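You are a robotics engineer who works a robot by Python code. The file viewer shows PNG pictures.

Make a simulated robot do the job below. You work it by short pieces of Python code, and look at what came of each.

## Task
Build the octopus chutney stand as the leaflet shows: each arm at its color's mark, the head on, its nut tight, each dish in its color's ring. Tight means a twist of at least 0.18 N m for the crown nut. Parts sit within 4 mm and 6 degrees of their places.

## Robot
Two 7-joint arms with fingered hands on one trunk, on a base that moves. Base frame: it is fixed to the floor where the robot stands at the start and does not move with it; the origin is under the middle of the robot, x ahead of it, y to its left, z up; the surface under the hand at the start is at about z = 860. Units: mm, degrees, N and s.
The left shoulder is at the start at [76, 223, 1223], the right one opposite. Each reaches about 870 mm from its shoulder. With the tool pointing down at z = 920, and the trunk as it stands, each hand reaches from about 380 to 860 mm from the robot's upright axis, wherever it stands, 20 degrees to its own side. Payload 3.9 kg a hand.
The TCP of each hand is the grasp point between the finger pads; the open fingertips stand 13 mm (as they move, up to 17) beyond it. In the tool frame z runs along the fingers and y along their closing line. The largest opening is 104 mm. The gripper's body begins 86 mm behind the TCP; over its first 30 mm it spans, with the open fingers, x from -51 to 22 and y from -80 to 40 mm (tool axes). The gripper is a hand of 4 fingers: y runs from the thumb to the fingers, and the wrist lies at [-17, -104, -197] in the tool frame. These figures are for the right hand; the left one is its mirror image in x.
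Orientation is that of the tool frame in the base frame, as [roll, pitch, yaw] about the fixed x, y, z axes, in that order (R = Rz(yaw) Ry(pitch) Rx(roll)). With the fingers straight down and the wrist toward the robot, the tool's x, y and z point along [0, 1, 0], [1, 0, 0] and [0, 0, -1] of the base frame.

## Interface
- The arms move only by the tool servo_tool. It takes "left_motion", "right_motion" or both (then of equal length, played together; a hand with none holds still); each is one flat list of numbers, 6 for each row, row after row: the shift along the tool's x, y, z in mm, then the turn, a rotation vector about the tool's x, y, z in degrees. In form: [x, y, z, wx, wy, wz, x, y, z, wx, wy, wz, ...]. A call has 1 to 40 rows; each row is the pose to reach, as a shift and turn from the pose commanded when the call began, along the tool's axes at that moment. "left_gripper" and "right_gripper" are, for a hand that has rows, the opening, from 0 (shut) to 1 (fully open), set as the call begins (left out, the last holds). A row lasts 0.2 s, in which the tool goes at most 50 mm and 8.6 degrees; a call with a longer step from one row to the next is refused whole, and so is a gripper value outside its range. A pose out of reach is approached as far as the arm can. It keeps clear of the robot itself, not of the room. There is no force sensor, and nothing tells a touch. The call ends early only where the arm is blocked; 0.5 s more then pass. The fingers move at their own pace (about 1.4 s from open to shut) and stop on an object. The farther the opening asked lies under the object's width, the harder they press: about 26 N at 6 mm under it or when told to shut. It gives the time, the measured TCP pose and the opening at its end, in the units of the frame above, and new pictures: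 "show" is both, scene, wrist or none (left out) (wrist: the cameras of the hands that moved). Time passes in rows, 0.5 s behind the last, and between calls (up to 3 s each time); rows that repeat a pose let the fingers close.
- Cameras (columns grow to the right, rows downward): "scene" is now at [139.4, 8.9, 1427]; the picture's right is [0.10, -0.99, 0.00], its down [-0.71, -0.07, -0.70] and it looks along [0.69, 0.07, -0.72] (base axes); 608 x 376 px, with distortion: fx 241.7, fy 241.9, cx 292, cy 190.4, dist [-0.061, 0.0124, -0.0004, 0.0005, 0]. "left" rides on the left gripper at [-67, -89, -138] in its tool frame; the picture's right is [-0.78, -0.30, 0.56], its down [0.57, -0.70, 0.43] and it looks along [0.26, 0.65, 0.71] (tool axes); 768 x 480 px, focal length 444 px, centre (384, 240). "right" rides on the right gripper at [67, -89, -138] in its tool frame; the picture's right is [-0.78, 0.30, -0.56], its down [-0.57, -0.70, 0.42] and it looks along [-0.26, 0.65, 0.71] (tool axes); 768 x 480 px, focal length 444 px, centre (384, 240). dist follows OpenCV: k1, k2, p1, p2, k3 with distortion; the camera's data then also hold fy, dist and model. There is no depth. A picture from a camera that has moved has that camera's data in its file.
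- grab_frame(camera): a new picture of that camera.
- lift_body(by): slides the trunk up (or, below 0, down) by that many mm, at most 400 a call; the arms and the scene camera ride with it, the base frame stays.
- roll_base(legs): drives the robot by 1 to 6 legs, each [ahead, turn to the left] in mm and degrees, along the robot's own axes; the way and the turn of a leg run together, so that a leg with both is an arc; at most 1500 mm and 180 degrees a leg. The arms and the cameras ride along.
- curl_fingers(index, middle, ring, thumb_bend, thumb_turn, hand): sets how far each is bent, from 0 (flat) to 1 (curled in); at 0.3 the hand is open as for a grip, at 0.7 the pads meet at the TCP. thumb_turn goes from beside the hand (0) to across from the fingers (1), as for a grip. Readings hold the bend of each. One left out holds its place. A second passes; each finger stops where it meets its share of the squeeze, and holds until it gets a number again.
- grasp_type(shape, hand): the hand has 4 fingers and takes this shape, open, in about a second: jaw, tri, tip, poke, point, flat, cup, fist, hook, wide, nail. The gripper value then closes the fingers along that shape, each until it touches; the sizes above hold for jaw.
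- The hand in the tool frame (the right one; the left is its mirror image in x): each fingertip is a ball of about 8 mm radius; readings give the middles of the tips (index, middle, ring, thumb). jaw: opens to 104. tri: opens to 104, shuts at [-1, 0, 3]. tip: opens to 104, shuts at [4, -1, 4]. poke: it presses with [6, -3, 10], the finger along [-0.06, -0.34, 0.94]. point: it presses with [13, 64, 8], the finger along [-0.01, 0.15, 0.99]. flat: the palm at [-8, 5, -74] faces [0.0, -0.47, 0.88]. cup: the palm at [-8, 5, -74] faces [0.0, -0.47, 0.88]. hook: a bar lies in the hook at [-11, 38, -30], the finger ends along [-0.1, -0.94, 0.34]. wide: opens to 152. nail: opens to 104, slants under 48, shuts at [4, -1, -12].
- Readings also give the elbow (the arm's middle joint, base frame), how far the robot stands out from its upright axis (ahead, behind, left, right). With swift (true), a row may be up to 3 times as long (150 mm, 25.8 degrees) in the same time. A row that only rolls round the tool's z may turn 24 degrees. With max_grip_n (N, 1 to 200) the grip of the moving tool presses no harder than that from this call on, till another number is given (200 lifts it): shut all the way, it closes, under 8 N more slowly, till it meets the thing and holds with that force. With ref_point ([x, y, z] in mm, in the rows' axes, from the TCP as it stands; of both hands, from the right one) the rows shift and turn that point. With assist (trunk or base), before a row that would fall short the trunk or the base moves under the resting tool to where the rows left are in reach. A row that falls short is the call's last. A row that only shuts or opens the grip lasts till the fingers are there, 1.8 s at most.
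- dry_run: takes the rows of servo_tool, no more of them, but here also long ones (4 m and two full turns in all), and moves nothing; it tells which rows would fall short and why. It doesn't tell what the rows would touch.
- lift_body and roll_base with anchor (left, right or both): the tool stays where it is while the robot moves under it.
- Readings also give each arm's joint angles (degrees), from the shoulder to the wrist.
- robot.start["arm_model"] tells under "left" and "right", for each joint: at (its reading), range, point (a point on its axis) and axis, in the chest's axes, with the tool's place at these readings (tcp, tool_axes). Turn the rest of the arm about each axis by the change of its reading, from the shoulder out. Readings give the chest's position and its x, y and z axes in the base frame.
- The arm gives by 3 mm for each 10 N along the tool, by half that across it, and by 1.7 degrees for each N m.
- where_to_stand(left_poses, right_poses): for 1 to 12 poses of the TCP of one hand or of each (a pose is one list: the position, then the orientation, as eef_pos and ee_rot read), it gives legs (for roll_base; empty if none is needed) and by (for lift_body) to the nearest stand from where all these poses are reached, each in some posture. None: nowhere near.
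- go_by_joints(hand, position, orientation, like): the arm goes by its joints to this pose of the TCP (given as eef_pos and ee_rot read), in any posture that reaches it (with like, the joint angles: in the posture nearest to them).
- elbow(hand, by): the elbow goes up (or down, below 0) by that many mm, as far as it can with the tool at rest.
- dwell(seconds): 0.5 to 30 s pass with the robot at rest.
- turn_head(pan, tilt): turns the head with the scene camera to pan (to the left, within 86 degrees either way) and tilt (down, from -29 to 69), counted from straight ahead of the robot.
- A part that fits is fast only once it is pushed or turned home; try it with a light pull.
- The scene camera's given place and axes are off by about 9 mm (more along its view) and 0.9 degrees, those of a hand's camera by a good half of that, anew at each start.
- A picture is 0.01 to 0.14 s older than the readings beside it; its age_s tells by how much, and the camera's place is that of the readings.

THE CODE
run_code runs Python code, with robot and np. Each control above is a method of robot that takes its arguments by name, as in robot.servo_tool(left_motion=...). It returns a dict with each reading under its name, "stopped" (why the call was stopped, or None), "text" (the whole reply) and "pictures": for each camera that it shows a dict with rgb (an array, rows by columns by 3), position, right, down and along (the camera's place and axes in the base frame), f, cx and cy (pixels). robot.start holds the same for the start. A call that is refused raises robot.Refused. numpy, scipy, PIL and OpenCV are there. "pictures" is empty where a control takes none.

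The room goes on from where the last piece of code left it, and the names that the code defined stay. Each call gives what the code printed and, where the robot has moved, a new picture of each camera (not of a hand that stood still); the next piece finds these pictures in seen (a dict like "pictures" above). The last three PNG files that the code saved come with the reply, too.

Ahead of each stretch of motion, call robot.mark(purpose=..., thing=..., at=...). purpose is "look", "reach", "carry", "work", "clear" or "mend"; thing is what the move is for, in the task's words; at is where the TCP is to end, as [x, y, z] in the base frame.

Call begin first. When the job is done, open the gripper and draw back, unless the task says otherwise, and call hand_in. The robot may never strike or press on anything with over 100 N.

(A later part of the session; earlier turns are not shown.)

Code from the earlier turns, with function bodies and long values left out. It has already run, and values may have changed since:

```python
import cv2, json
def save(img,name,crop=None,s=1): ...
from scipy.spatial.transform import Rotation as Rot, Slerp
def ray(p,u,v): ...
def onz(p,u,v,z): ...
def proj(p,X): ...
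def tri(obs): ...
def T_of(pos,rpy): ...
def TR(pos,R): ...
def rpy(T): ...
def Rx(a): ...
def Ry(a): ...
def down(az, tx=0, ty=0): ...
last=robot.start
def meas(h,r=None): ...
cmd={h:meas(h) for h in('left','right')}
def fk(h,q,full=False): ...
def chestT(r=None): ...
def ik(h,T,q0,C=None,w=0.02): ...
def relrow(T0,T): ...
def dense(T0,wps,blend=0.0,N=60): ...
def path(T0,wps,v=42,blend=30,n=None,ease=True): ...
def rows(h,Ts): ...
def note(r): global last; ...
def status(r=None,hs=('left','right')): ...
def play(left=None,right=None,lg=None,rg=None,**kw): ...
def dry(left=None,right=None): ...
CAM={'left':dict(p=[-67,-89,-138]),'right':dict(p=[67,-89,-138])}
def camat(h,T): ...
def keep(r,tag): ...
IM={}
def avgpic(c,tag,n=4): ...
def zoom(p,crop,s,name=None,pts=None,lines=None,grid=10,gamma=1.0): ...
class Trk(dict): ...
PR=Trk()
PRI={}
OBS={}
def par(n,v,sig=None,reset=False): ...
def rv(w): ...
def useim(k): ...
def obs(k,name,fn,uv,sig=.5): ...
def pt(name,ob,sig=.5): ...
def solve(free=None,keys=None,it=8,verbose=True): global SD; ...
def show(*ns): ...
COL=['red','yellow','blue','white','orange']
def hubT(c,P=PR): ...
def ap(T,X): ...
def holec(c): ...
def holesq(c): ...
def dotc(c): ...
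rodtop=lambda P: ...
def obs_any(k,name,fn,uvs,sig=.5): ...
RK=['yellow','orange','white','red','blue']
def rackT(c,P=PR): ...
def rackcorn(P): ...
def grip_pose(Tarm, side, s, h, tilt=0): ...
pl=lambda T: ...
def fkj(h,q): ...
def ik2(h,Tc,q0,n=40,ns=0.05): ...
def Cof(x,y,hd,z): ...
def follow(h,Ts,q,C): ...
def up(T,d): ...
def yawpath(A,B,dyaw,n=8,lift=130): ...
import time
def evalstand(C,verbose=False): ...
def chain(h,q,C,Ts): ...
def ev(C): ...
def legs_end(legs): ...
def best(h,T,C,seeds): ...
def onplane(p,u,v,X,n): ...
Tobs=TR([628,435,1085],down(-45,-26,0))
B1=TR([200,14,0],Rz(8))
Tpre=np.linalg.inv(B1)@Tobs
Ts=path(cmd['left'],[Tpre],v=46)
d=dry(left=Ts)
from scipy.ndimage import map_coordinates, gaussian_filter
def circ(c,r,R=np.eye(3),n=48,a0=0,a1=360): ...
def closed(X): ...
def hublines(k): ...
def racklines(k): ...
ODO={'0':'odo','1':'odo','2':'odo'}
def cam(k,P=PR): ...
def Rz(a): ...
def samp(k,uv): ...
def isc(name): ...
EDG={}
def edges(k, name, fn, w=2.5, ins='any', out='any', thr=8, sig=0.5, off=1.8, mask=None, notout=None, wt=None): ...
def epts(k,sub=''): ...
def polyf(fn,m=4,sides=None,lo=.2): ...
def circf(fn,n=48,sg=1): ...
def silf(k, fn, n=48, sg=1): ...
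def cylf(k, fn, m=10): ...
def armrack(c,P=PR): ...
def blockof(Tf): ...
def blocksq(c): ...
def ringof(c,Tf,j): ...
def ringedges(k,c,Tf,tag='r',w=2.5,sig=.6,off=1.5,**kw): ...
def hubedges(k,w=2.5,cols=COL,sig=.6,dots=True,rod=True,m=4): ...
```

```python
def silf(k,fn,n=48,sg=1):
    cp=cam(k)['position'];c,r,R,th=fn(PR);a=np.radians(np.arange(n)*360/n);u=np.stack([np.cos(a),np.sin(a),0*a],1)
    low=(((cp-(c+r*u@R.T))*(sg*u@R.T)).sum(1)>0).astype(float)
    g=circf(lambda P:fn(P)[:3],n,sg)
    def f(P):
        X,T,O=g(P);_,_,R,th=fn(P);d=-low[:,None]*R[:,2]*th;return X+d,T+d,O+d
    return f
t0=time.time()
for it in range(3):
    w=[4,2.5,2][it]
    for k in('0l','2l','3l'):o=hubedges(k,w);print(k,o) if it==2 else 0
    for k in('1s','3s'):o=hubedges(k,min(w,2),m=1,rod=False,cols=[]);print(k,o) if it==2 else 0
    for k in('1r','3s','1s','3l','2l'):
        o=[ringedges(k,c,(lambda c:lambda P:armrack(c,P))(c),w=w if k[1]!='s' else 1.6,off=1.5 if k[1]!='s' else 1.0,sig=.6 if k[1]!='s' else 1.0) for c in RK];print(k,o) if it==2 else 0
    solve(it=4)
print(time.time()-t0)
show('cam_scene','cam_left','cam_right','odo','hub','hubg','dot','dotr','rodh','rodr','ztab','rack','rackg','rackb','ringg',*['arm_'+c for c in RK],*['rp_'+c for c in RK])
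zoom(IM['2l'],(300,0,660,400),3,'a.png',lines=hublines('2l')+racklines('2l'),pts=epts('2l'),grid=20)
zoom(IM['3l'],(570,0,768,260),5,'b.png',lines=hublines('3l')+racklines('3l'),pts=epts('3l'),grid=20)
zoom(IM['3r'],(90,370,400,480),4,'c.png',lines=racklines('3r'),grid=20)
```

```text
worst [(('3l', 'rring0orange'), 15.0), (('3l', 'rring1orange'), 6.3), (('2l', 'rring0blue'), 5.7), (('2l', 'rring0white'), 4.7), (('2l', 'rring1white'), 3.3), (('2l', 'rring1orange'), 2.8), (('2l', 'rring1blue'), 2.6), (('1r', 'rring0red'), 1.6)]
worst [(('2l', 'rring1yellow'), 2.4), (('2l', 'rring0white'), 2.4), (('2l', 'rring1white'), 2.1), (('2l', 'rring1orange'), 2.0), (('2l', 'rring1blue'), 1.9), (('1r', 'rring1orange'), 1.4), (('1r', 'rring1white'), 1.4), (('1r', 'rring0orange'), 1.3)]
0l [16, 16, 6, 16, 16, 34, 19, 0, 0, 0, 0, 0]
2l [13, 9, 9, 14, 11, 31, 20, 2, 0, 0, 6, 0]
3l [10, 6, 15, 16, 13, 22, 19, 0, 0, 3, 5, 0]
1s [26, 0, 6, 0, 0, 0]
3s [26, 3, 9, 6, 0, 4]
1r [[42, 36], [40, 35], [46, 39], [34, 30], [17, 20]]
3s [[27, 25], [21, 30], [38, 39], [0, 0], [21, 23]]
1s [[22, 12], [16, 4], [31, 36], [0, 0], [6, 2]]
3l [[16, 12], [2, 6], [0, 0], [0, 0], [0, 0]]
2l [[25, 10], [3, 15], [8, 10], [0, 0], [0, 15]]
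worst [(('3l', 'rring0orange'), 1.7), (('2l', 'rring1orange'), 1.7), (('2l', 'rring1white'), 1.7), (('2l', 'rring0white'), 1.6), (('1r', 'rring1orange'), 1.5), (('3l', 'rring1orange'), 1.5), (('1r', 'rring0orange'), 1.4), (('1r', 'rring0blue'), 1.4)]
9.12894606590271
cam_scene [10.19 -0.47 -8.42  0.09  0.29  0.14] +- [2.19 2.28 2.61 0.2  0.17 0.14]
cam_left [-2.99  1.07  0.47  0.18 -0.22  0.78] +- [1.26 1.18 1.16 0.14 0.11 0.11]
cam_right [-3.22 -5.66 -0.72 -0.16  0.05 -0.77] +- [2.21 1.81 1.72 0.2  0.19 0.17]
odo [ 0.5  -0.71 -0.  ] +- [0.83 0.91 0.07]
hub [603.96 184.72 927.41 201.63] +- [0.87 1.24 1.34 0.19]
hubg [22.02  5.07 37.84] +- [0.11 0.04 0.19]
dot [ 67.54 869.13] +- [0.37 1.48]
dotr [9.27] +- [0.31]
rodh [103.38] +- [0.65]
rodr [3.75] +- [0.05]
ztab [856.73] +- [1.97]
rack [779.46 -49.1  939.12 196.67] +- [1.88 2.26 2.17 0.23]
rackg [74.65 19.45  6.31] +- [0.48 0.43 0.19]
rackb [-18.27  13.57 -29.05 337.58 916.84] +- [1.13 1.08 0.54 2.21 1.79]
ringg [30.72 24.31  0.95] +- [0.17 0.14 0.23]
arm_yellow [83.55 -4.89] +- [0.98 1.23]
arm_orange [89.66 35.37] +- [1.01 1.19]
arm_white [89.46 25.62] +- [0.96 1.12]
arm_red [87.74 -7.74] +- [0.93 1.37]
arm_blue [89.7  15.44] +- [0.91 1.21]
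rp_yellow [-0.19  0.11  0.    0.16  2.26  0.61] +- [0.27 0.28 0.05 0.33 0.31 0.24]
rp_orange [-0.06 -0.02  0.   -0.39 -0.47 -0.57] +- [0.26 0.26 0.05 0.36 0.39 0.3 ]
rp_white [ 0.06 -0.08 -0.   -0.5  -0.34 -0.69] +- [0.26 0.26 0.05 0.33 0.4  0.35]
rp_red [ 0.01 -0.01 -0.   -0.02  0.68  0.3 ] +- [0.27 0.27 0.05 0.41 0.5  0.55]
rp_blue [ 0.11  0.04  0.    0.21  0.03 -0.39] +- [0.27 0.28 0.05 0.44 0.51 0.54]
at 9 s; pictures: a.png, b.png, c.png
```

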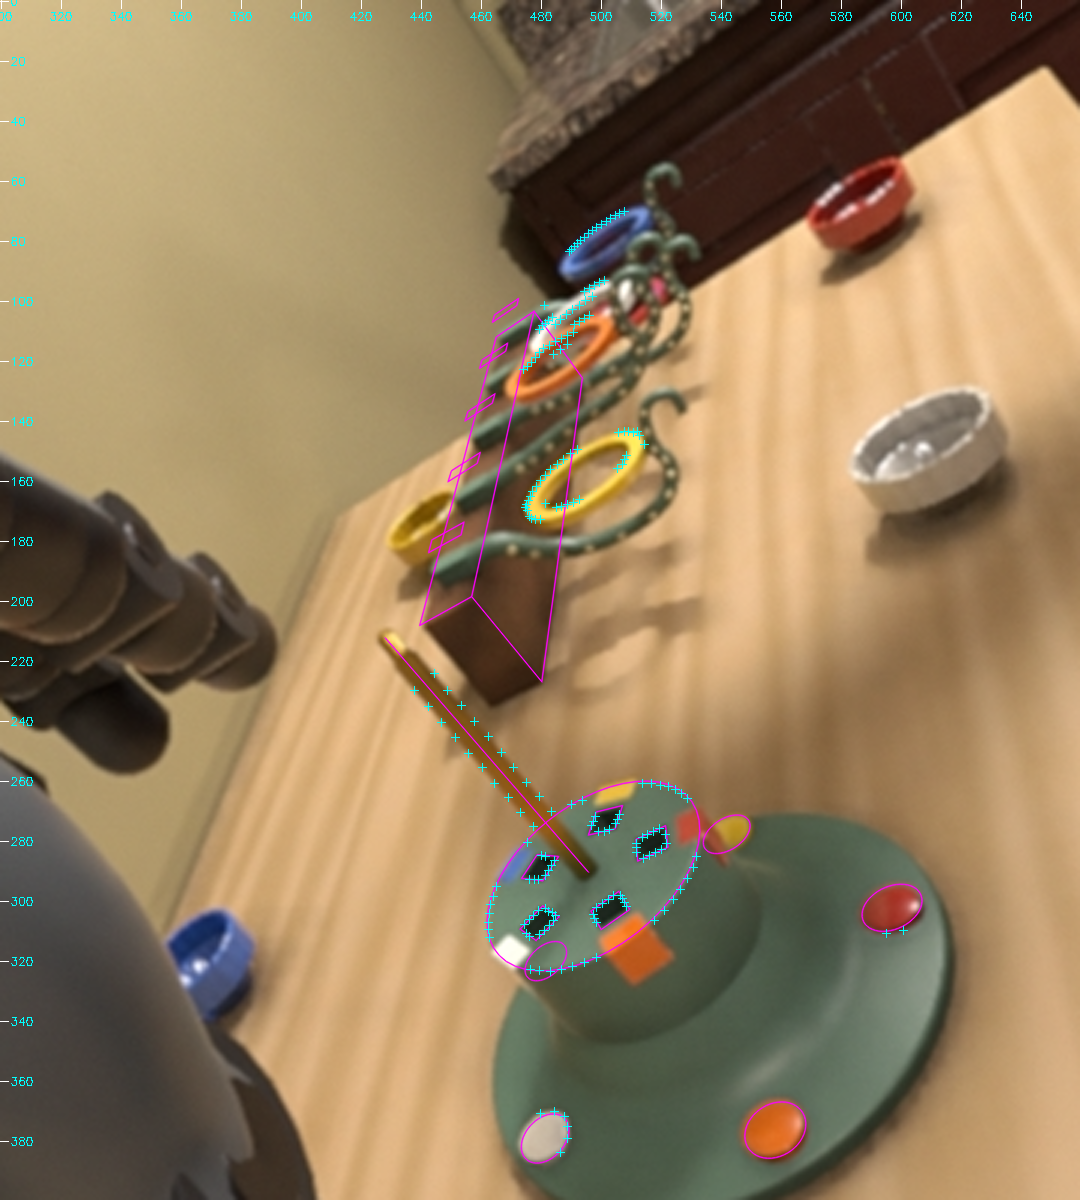

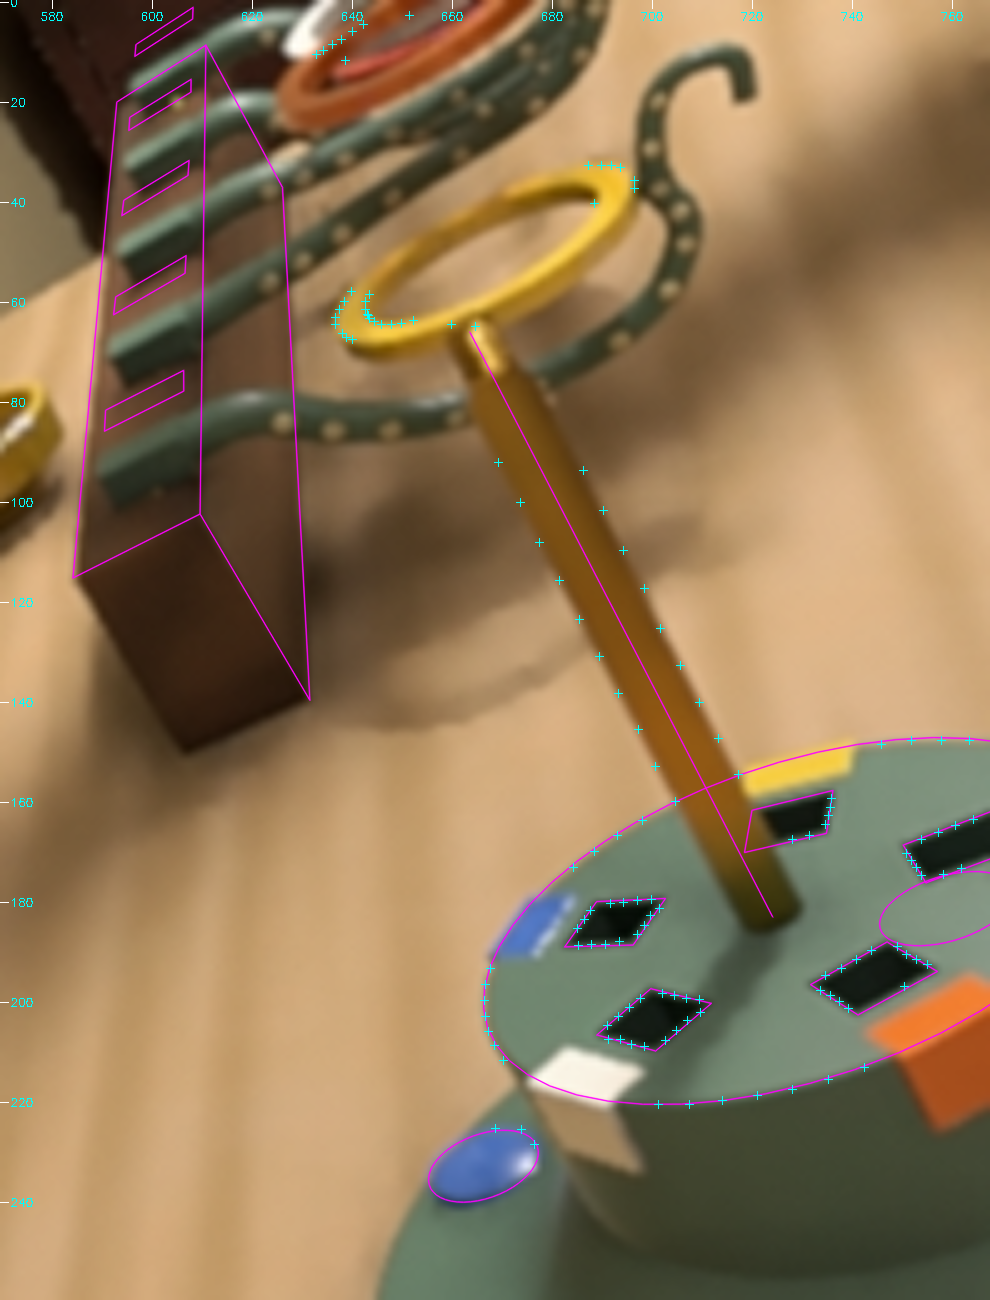

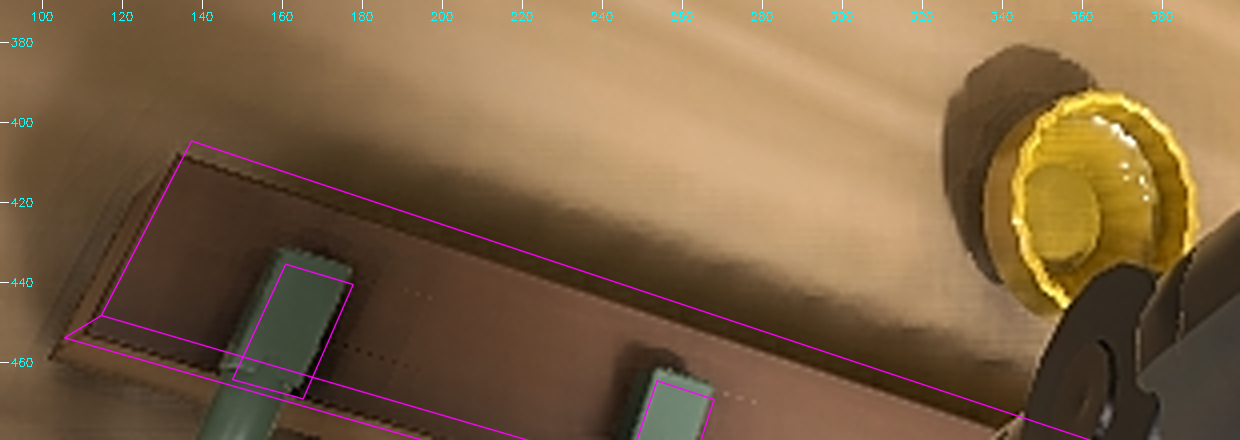

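```python
def drop(f):
    for k in list(OBS):
        if f(k):OBS.pop(k);EDG.pop(k,None)
drop(lambda k:'ring' in k[1])
PR['ringg'][:]=[31,25,5];PRI['ringg']=(np.array([31,25,5.]),np.array([3,3,.7]))
obs('3r','rackb',lambda P:rackcorn(P)[[0,1,2]],[(134.5,408.2),(110.8,452.3),(102,458.7)],.7)
obs('3r','byellow',lambda P:blocksq('yellow')(P)[[0,1,2,3]],[(160.7,431.5),(177.7,436.7),(165.3,466),(147.7,460.8)],.8)
obs('3r','borange',lambda P:blocksq('orange')(P)[[0,1]],[(253.5,461.8),(268,466)],.8)
obs('2l','rackb',lambda P:rackcorn(P)[[0,2]],[(440.3,207.7),(480.5,226.7)],.8)
for c,uv in dict(yellow=(588.8,95.3),orange=(591,70.3),white=(592.7,49.7)).items():obs('3l','b'+c,(lambda c:lambda P:blocksq(c)(P)[0])(c),uv,1)
rc=lambda c:(lambda P:ringof(c,lambda P:armrack(c,P),0)(P)[0]-[0,0,2.5])
for k,d in {'3l':dict(yellow=(667,52)),'2l':dict(yellow=(494.7,159),orange=(486.5,119),blue=(502,81)),'3s':dict(yellow=(368.6,233.7),orange=(402.9,224.5),white=(431.8,224.8),red=(454.5,231),blue=(486.6,224.4)),'1r':dict(yellow=(182.5,261),orange=(275.5,276),white=(343,303.7),red=(386.2,332))}.items():
    for c,uv in d.items():obs(k,'rc'+c,rc(c),uv,.8)
solve()
for it in range(2):
    for k in('0l','2l','3l'):o=hubedges(k,2)
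    for k in('1r','3s'):
        o=[ringedges(k,c,(lambda c:lambda P:armrack(c,P))(c),w=2 if k[1]!='s' else 1.3,off=1.5 if k[1]!='s' else 1.0,sig=.8 if k[1]!='s' else 1.2) for c in RK]
    solve(it=4)
show('cam_scene','cam_left','cam_right','odo','hub','hubg','dot','dotr','rodh','rodr','ztab','rack','rackg','rackb','ringg',*['arm_'+c for c in RK],*['rp_'+c for c in RK])
def ringlines(k,c,Tf):
    o=[]
    for j in(0,1):
        cc,r,R,th=ringof(c,Tf,j)(PR);o+=[proj(cam(k),closed(circ(cc,r,R))),proj(cam(k),closed(circ(cc-R[:,2]*th,r,R)))]
    return o
rl=lambda k:[l for c in RK for l in ringlines(k,c,lambda P:armrack(c,P))]
zoom(IM['1r'],(135,160,480,395),4,'a.png',lines=racklines('1r')+rl('1r'),grid=20)
zoom(IM['3l'],(570,0,768,160),6,'b.png',lines=racklines('3l')+rl('3l'),grid=20)
```

```text
worst [(('1s', 'hblue'), 1.0), (('1s', 'rackb'), 0.8), (('3l', 'rackb'), 0.8), (('1s', 'hubrim'), 0.8), (('1s', 'hred'), 0.7), (('0l', 'hwhite'), 0.7), (('0l', 'horange'), 0.7), (('2l', 'dotred'), 0.7)]
worst [(('1r', 'rcyellow'), 1.2), (('1r', 'rcorange'), 1.2), (('1s', 'hblue'), 1.0), (('1r', 'rring1red'), 0.9), (('1r', 'rring0blue'), 0.9), (('1s', 'rackb'), 0.8), (('1s', 'hubrim'), 0.8), (('3l', 'bwhite'), 0.8)]
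worst [(('1r', 'rcyellow'), 1.4), (('1r', 'rcorange'), 1.3), (('1r', 'rring0blue'), 1.1), (('1s', 'hblue'), 1.0), (('1r', 'rring0orange'), 0.9), (('1r', 'rring1white'), 0.9), (('1s', 'hred'), 0.8), (('1s', 'rackb'), 0.8)]
cam_scene [12.55  1.56 -4.66  0.31  0.    0.48] +- [2.25 2.32 2.58 0.2  0.18 0.14]
cam_left [-4.01  1.03 -1.55  0.33 -0.37  0.6 ] +- [1.26 1.2  1.17 0.14 0.11 0.11]
cam_right [-3.32 -3.5   1.02  0.29 -0.05 -0.42] +- [2.2  1.79 1.8  0.2  0.18 0.17]
odo [-0.57 -0.21  0.02] +- [0.78 0.95 0.08]
hub [603.32 185.64 930.18 201.75] +- [0.85 1.21 1.33 0.19]
hubg [22.05  5.08 37.9 ] +- [0.11 0.04 0.19]
dot [ 67.4  872.35] +- [0.36 1.46]
dotr [9.29] +- [0.32]
rodh [102.97] +- [0.64]
rodr [3.76] +- [0.05]
ztab [861.18] +- [1.89]
rack [784.63 -46.18 932.92 196.53] +- [1.64 2.19 1.78 0.21]
rackg [75.44 19.97  6.4 ] +- [0.46 0.32 0.15]
rackb [-11.33  20.26 -30.07 331.28 920.52] +- [0.54 0.5  0.42 2.12 1.74]
ringg [30.67 24.67  3.36] +- [0.19 0.17 0.36]
arm_yellow [89.64  3.16] +- [0.65 1.1 ]
arm_orange [90.32 36.2 ] +- [0.84 1.17]
arm_white [89.81 24.66] +- [0.89 1.28]
arm_red [89.76 -6.23] +- [0.85 1.48]
arm_blue [90.17 14.3 ] +- [0.84 1.33]
rp_yellow [-0.14 -0.    0.    0.01  0.44  0.06] +- [0.25 0.27 0.05 0.44 0.52 0.21]
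rp_orange [-0.05 -0.02  0.    0.19  0.58  0.08] +- [0.24 0.24 0.05 0.41 0.5  0.33]
rp_white [ 0.02  0.   -0.    0.11  0.14  0.44] +- [0.26 0.26 0.05 0.4  0.5  0.46]
rp_red [ 0.04 -0.04 -0.    0.09  0.89 -0.21] +- [0.27 0.27 0.05 0.44 0.56 0.57]
rp_blue [ 0.1   0.03 -0.   -0.11  0.26  0.14] +- [0.27 0.28 0.05 0.45 0.57 0.6 ]
at 9 s; pictures: a.png, b.png
```

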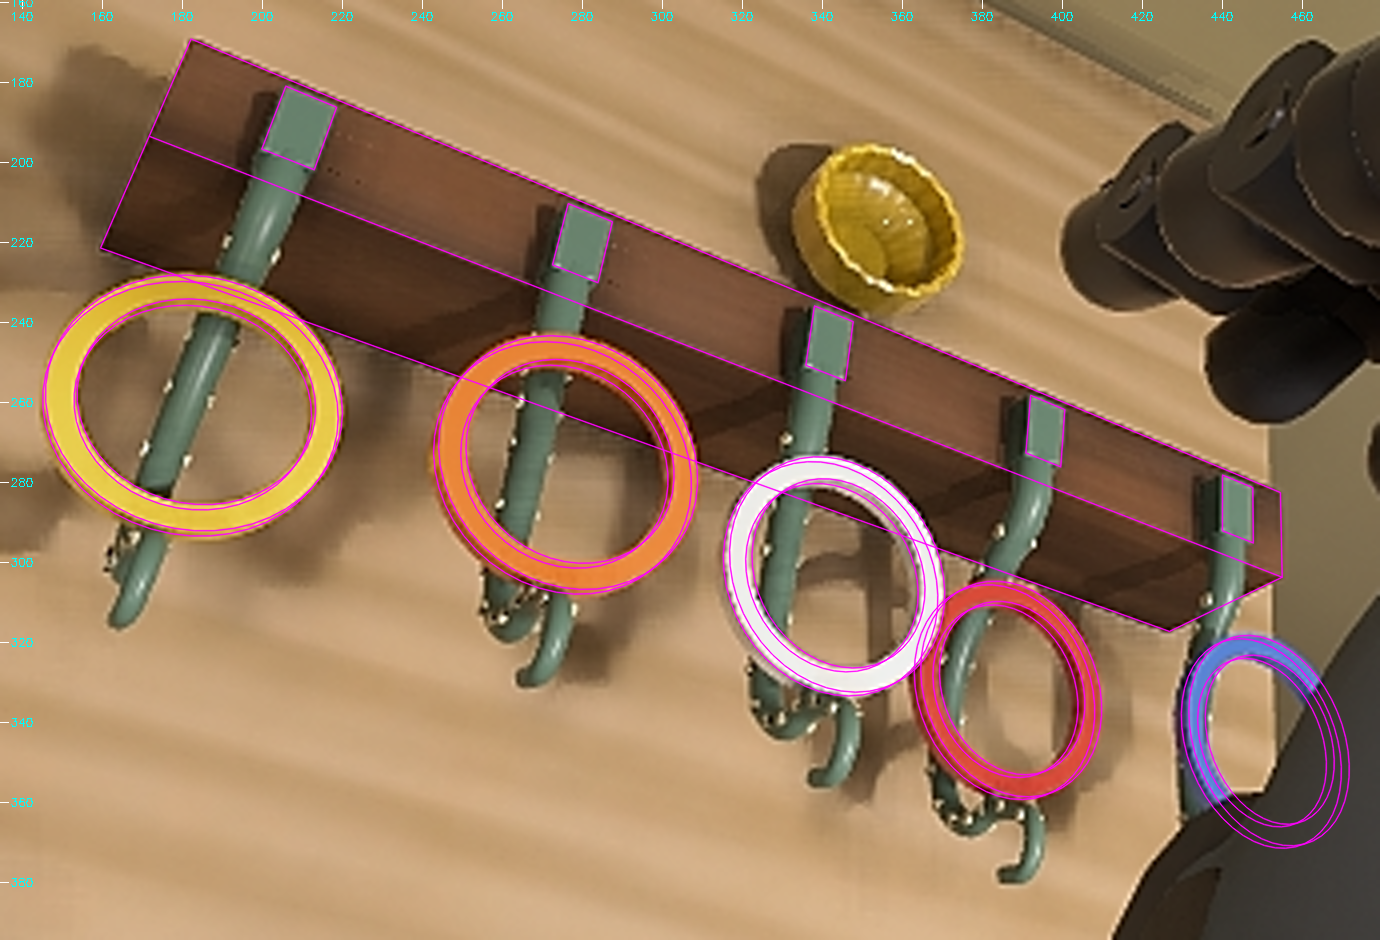

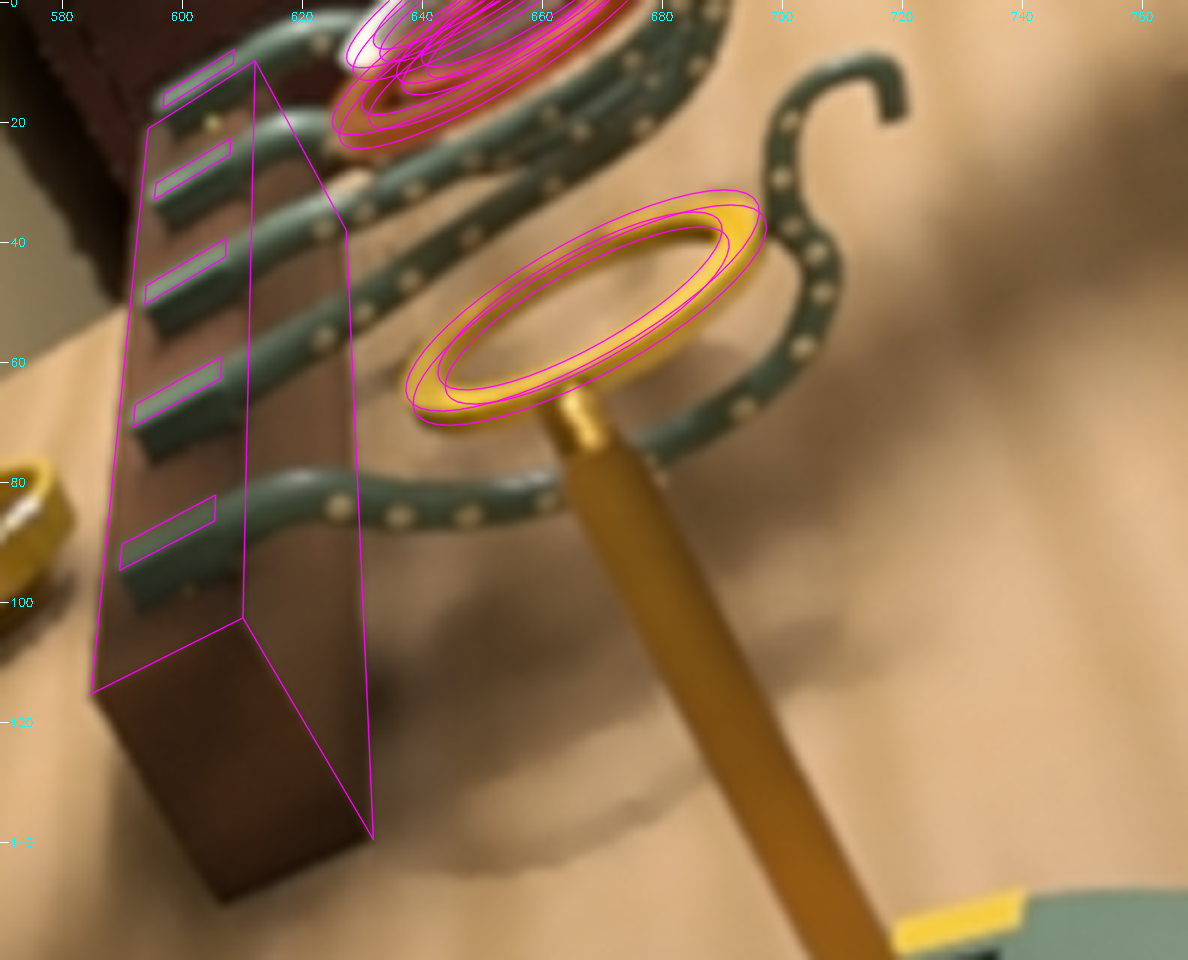

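```python
PEG=5.0
robot.mark(purpose='reach',thing='yellow arm',at=[771,-50,934])
r=note(robot.grasp_type(shape='tri',hand='right'));print(r['right_fingertips'],r['right_bend'],r['right_gripper_width'])
A=grip_pose(armrack('yellow'),1,PEG+9,2,9)
Ts=path(cmd['right'],[up(A,120),up(A,40)],v=45)
print(len(Ts),dry(right=Ts)['text'][:400])
```

```text
[[12.0, 59.6, 3.2], [-10.7, 60.0, 3.7], [-30.5, -8.0, -49.8], [-0.7, -59.4, 1.4]] [0.3, 0.3, 0.92, 0.3, 0.98] 103.8
14 every row is in reach
right fingertips at the last pose, as now bent (base frame): [[799.0, -103.0, 974.0], [777.0, -111.0, 970.0], [731.0, -53.0, 1019.0], [753.0, 7.0, 974.0]]
at 10 s; pictures: scene
```

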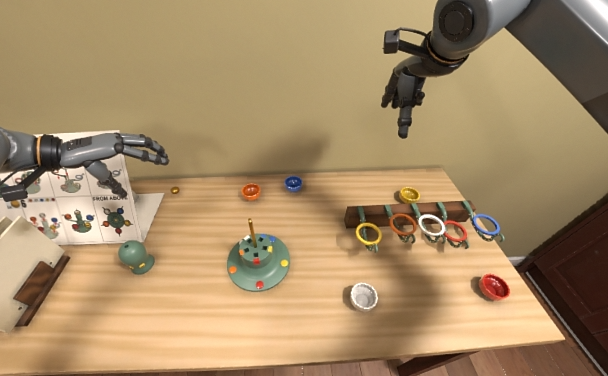

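```python
H=up(A,32)
Ts=path(cmd['right'],[up(A,120),H],v=45)
robot.mark(purpose='reach',thing='yellow arm',at=list(A[:3,3]))
r=play(right=Ts,rg=0.28);status(hs=['right']);print(r['right_fingertips'],r['right_bend'])
for c in('scene','left','right'):avgpic(c,'4')
def tipsW(k,h='right'):
    rd=IM[k]['read'];return ap(meas(h,rd),rd[h+'_fingertips'])
def tiplines(k,h='right',r=8):
    c=cam(k);o=[]
    for X in tipsW(k,h):
        d=X-c['position'];d/=np.linalg.norm(d);a=np.cross(d,[0,0,1]);a/=np.linalg.norm(a)
        o.append((proj(c,closed(circ(X,r,np.stack([a,np.cross(d,a),d],1)))),(0,255,0)))
    return o
zoom(IM['4r'],(100,120,560,480),3,'a.png',lines=racklines('4r')+rl('4r')+tiplines('4r'),grid=20)
zoom(IM['4l'],(540,0,740,160),6,'b.png',lines=racklines('4l')+tiplines('4l'),grid=20)
```

```text
t 13.3 stopped None chest [193.9, 13.0, 1219.7] base [193.6, 12.1, 8.1]
right [770.0, -49.9, 966.6] [179.9, -9.7, 16.8] w 28.1 err [-1.33  0.24 -0.21] [-0.01 -0.27  0.19] q [83.9, 48.4, -82.9, 92.3, -116.3, 103.4, -36.2]
[[8.9, 21.8, 3.7], [-11.1, 21.6, 3.6], [-29.6, -6.7, -54.9], [0.1, -24.0, 3.6]] [0.59, 0.59, 0.95, 0.6, 1.0]
at 13 s; pictures: scene, right, a.png, b.png
```

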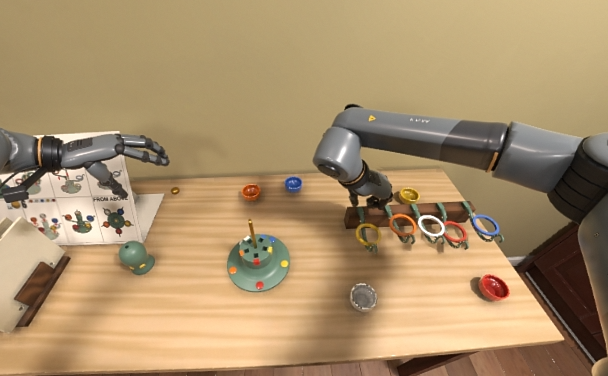

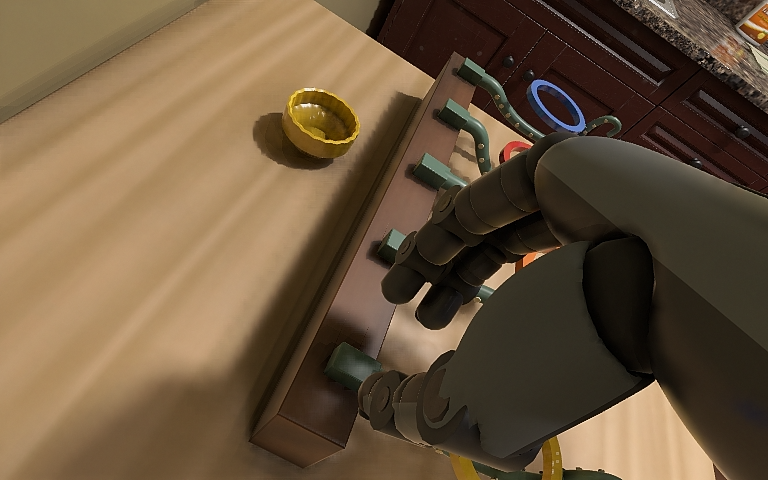

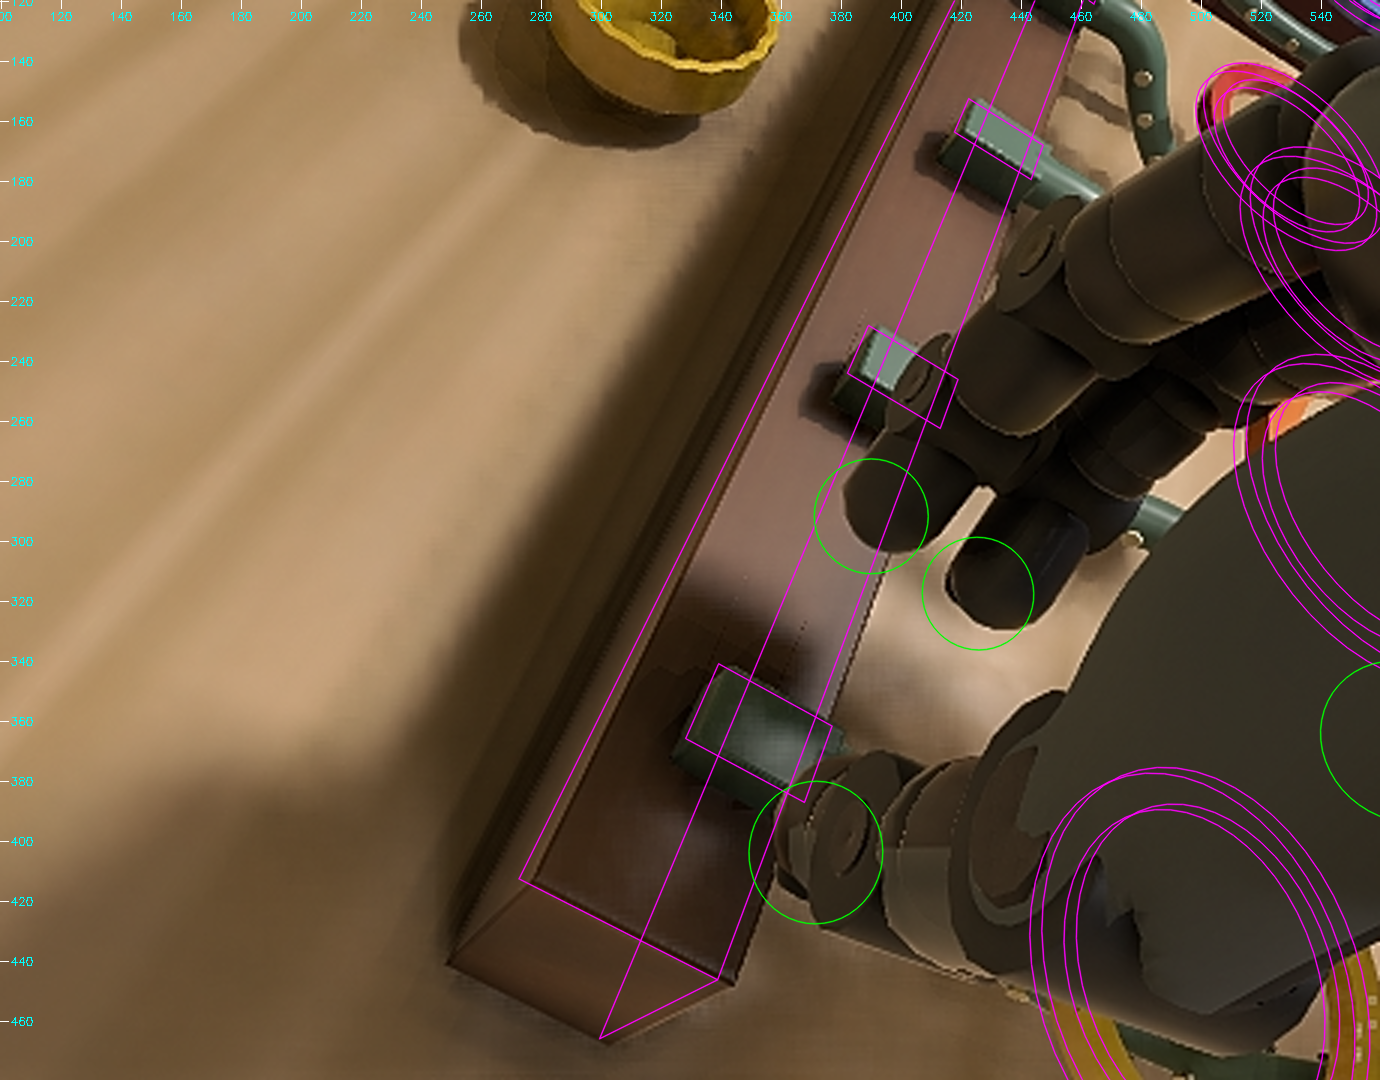

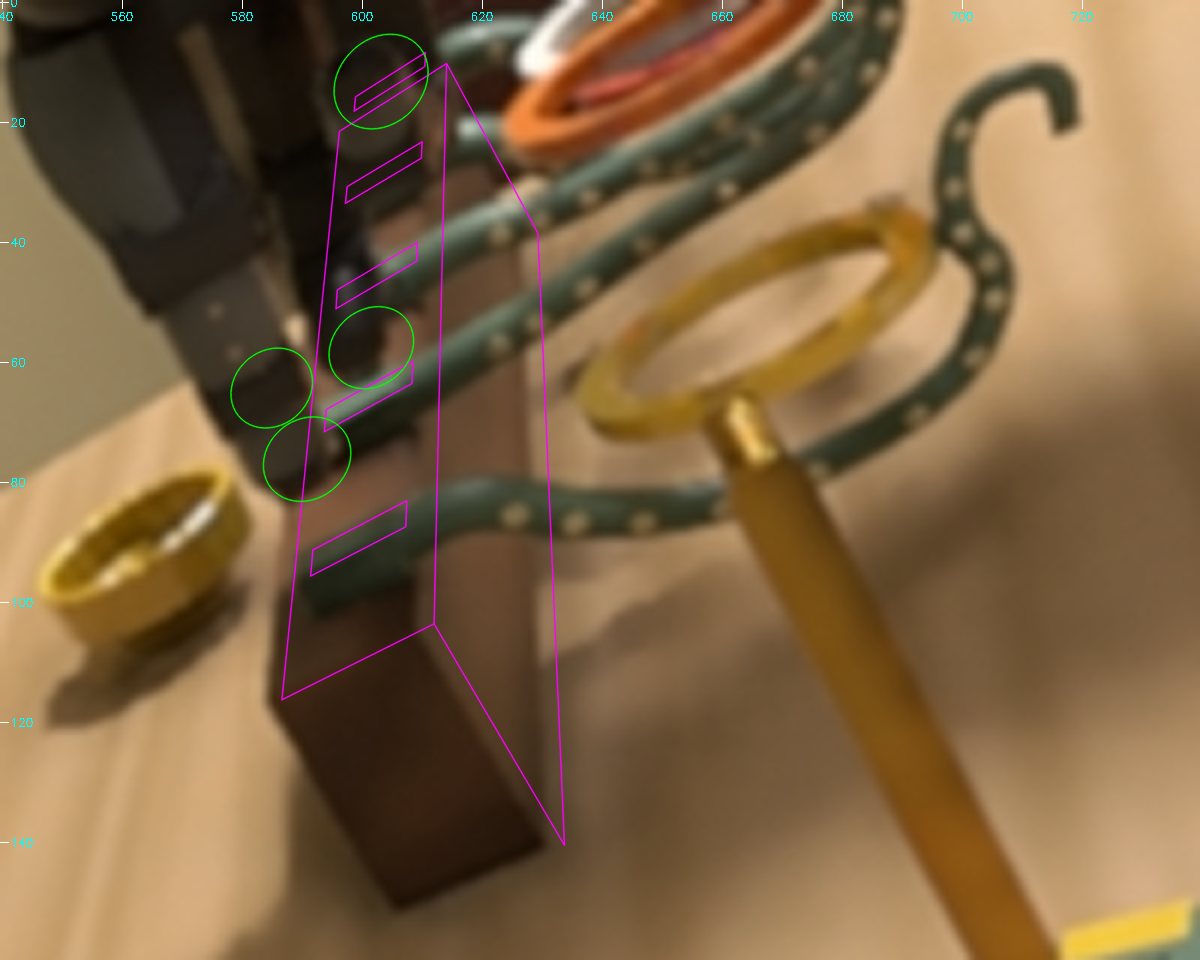

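```python
for k,p in IM.items():
    if p['cam']!='scene':
        C=np.linalg.inv(meas(p['cam'],p['read']))@TR(p['position'],np.array([p['right'],p['down'],p['along']]).T)
        print(k,C[:3,3],np.degrees(Rot.from_matrix(CAM[p['cam']][:3,:3].T@C[:3,:3]).as_rotvec()),p['position'])
print(last['left_eef_pos'],last['left_ee_rot'])
zoom(IM['4r'],(240,320,400,475),7,'a.png',gamma=.6)
zoom(IM['4r'],(370,40,530,270),5,'b.png',gamma=.7)
zoom(IM['4r'],(365,235,485,345),9,'c.png',gamma=.6,lines=tiplines('4r'))
```

```text
0r [  66.65  -87.78 -137.1 ] [-0. -0.  0.] [ 505.5 -100.3 1322.8]
0l [ -68.46  -87.78 -136.61] [-0.  0. -0.] [ 427.6  251.1 1239.1]
1l [ -70.74  -89.86 -138.32] [-0.18 -0.27  0.16] [ 502.9  338.5 1254.4]
1r [  66.65  -87.68 -137.2 ] [-0.02 -0.   -0.  ] [ 505.9 -100.4 1323. ]
2l [ -67.57  -89.25 -137.1 ] [-0.2  -0.    0.27] [ 345.3  428.8 1168.5]
3l [ -67.49  -87.25 -136.8 ] [-0.09 -0.18  0.35] [ 478.7  486.1 1167.9]
3r [  68.26  -89.08 -136.84] [ 0.03  0.02 -0.06] [ 711.4  -13.6 1322.2]
4l [ -67.5   -85.81 -138.31] [-0.31 -0.14  0.03] [ 477.9  485.9 1169.7]
4r [  67.88  -88.22 -138.29] [ 0.07  0.04 -0.17] [ 786.2   47.4 1114.2]
[623.5, 435.5, 1084.2] [153.6, -0.2, 44.8]
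at 13 s; pictures: a.png, b.png, c.png
```

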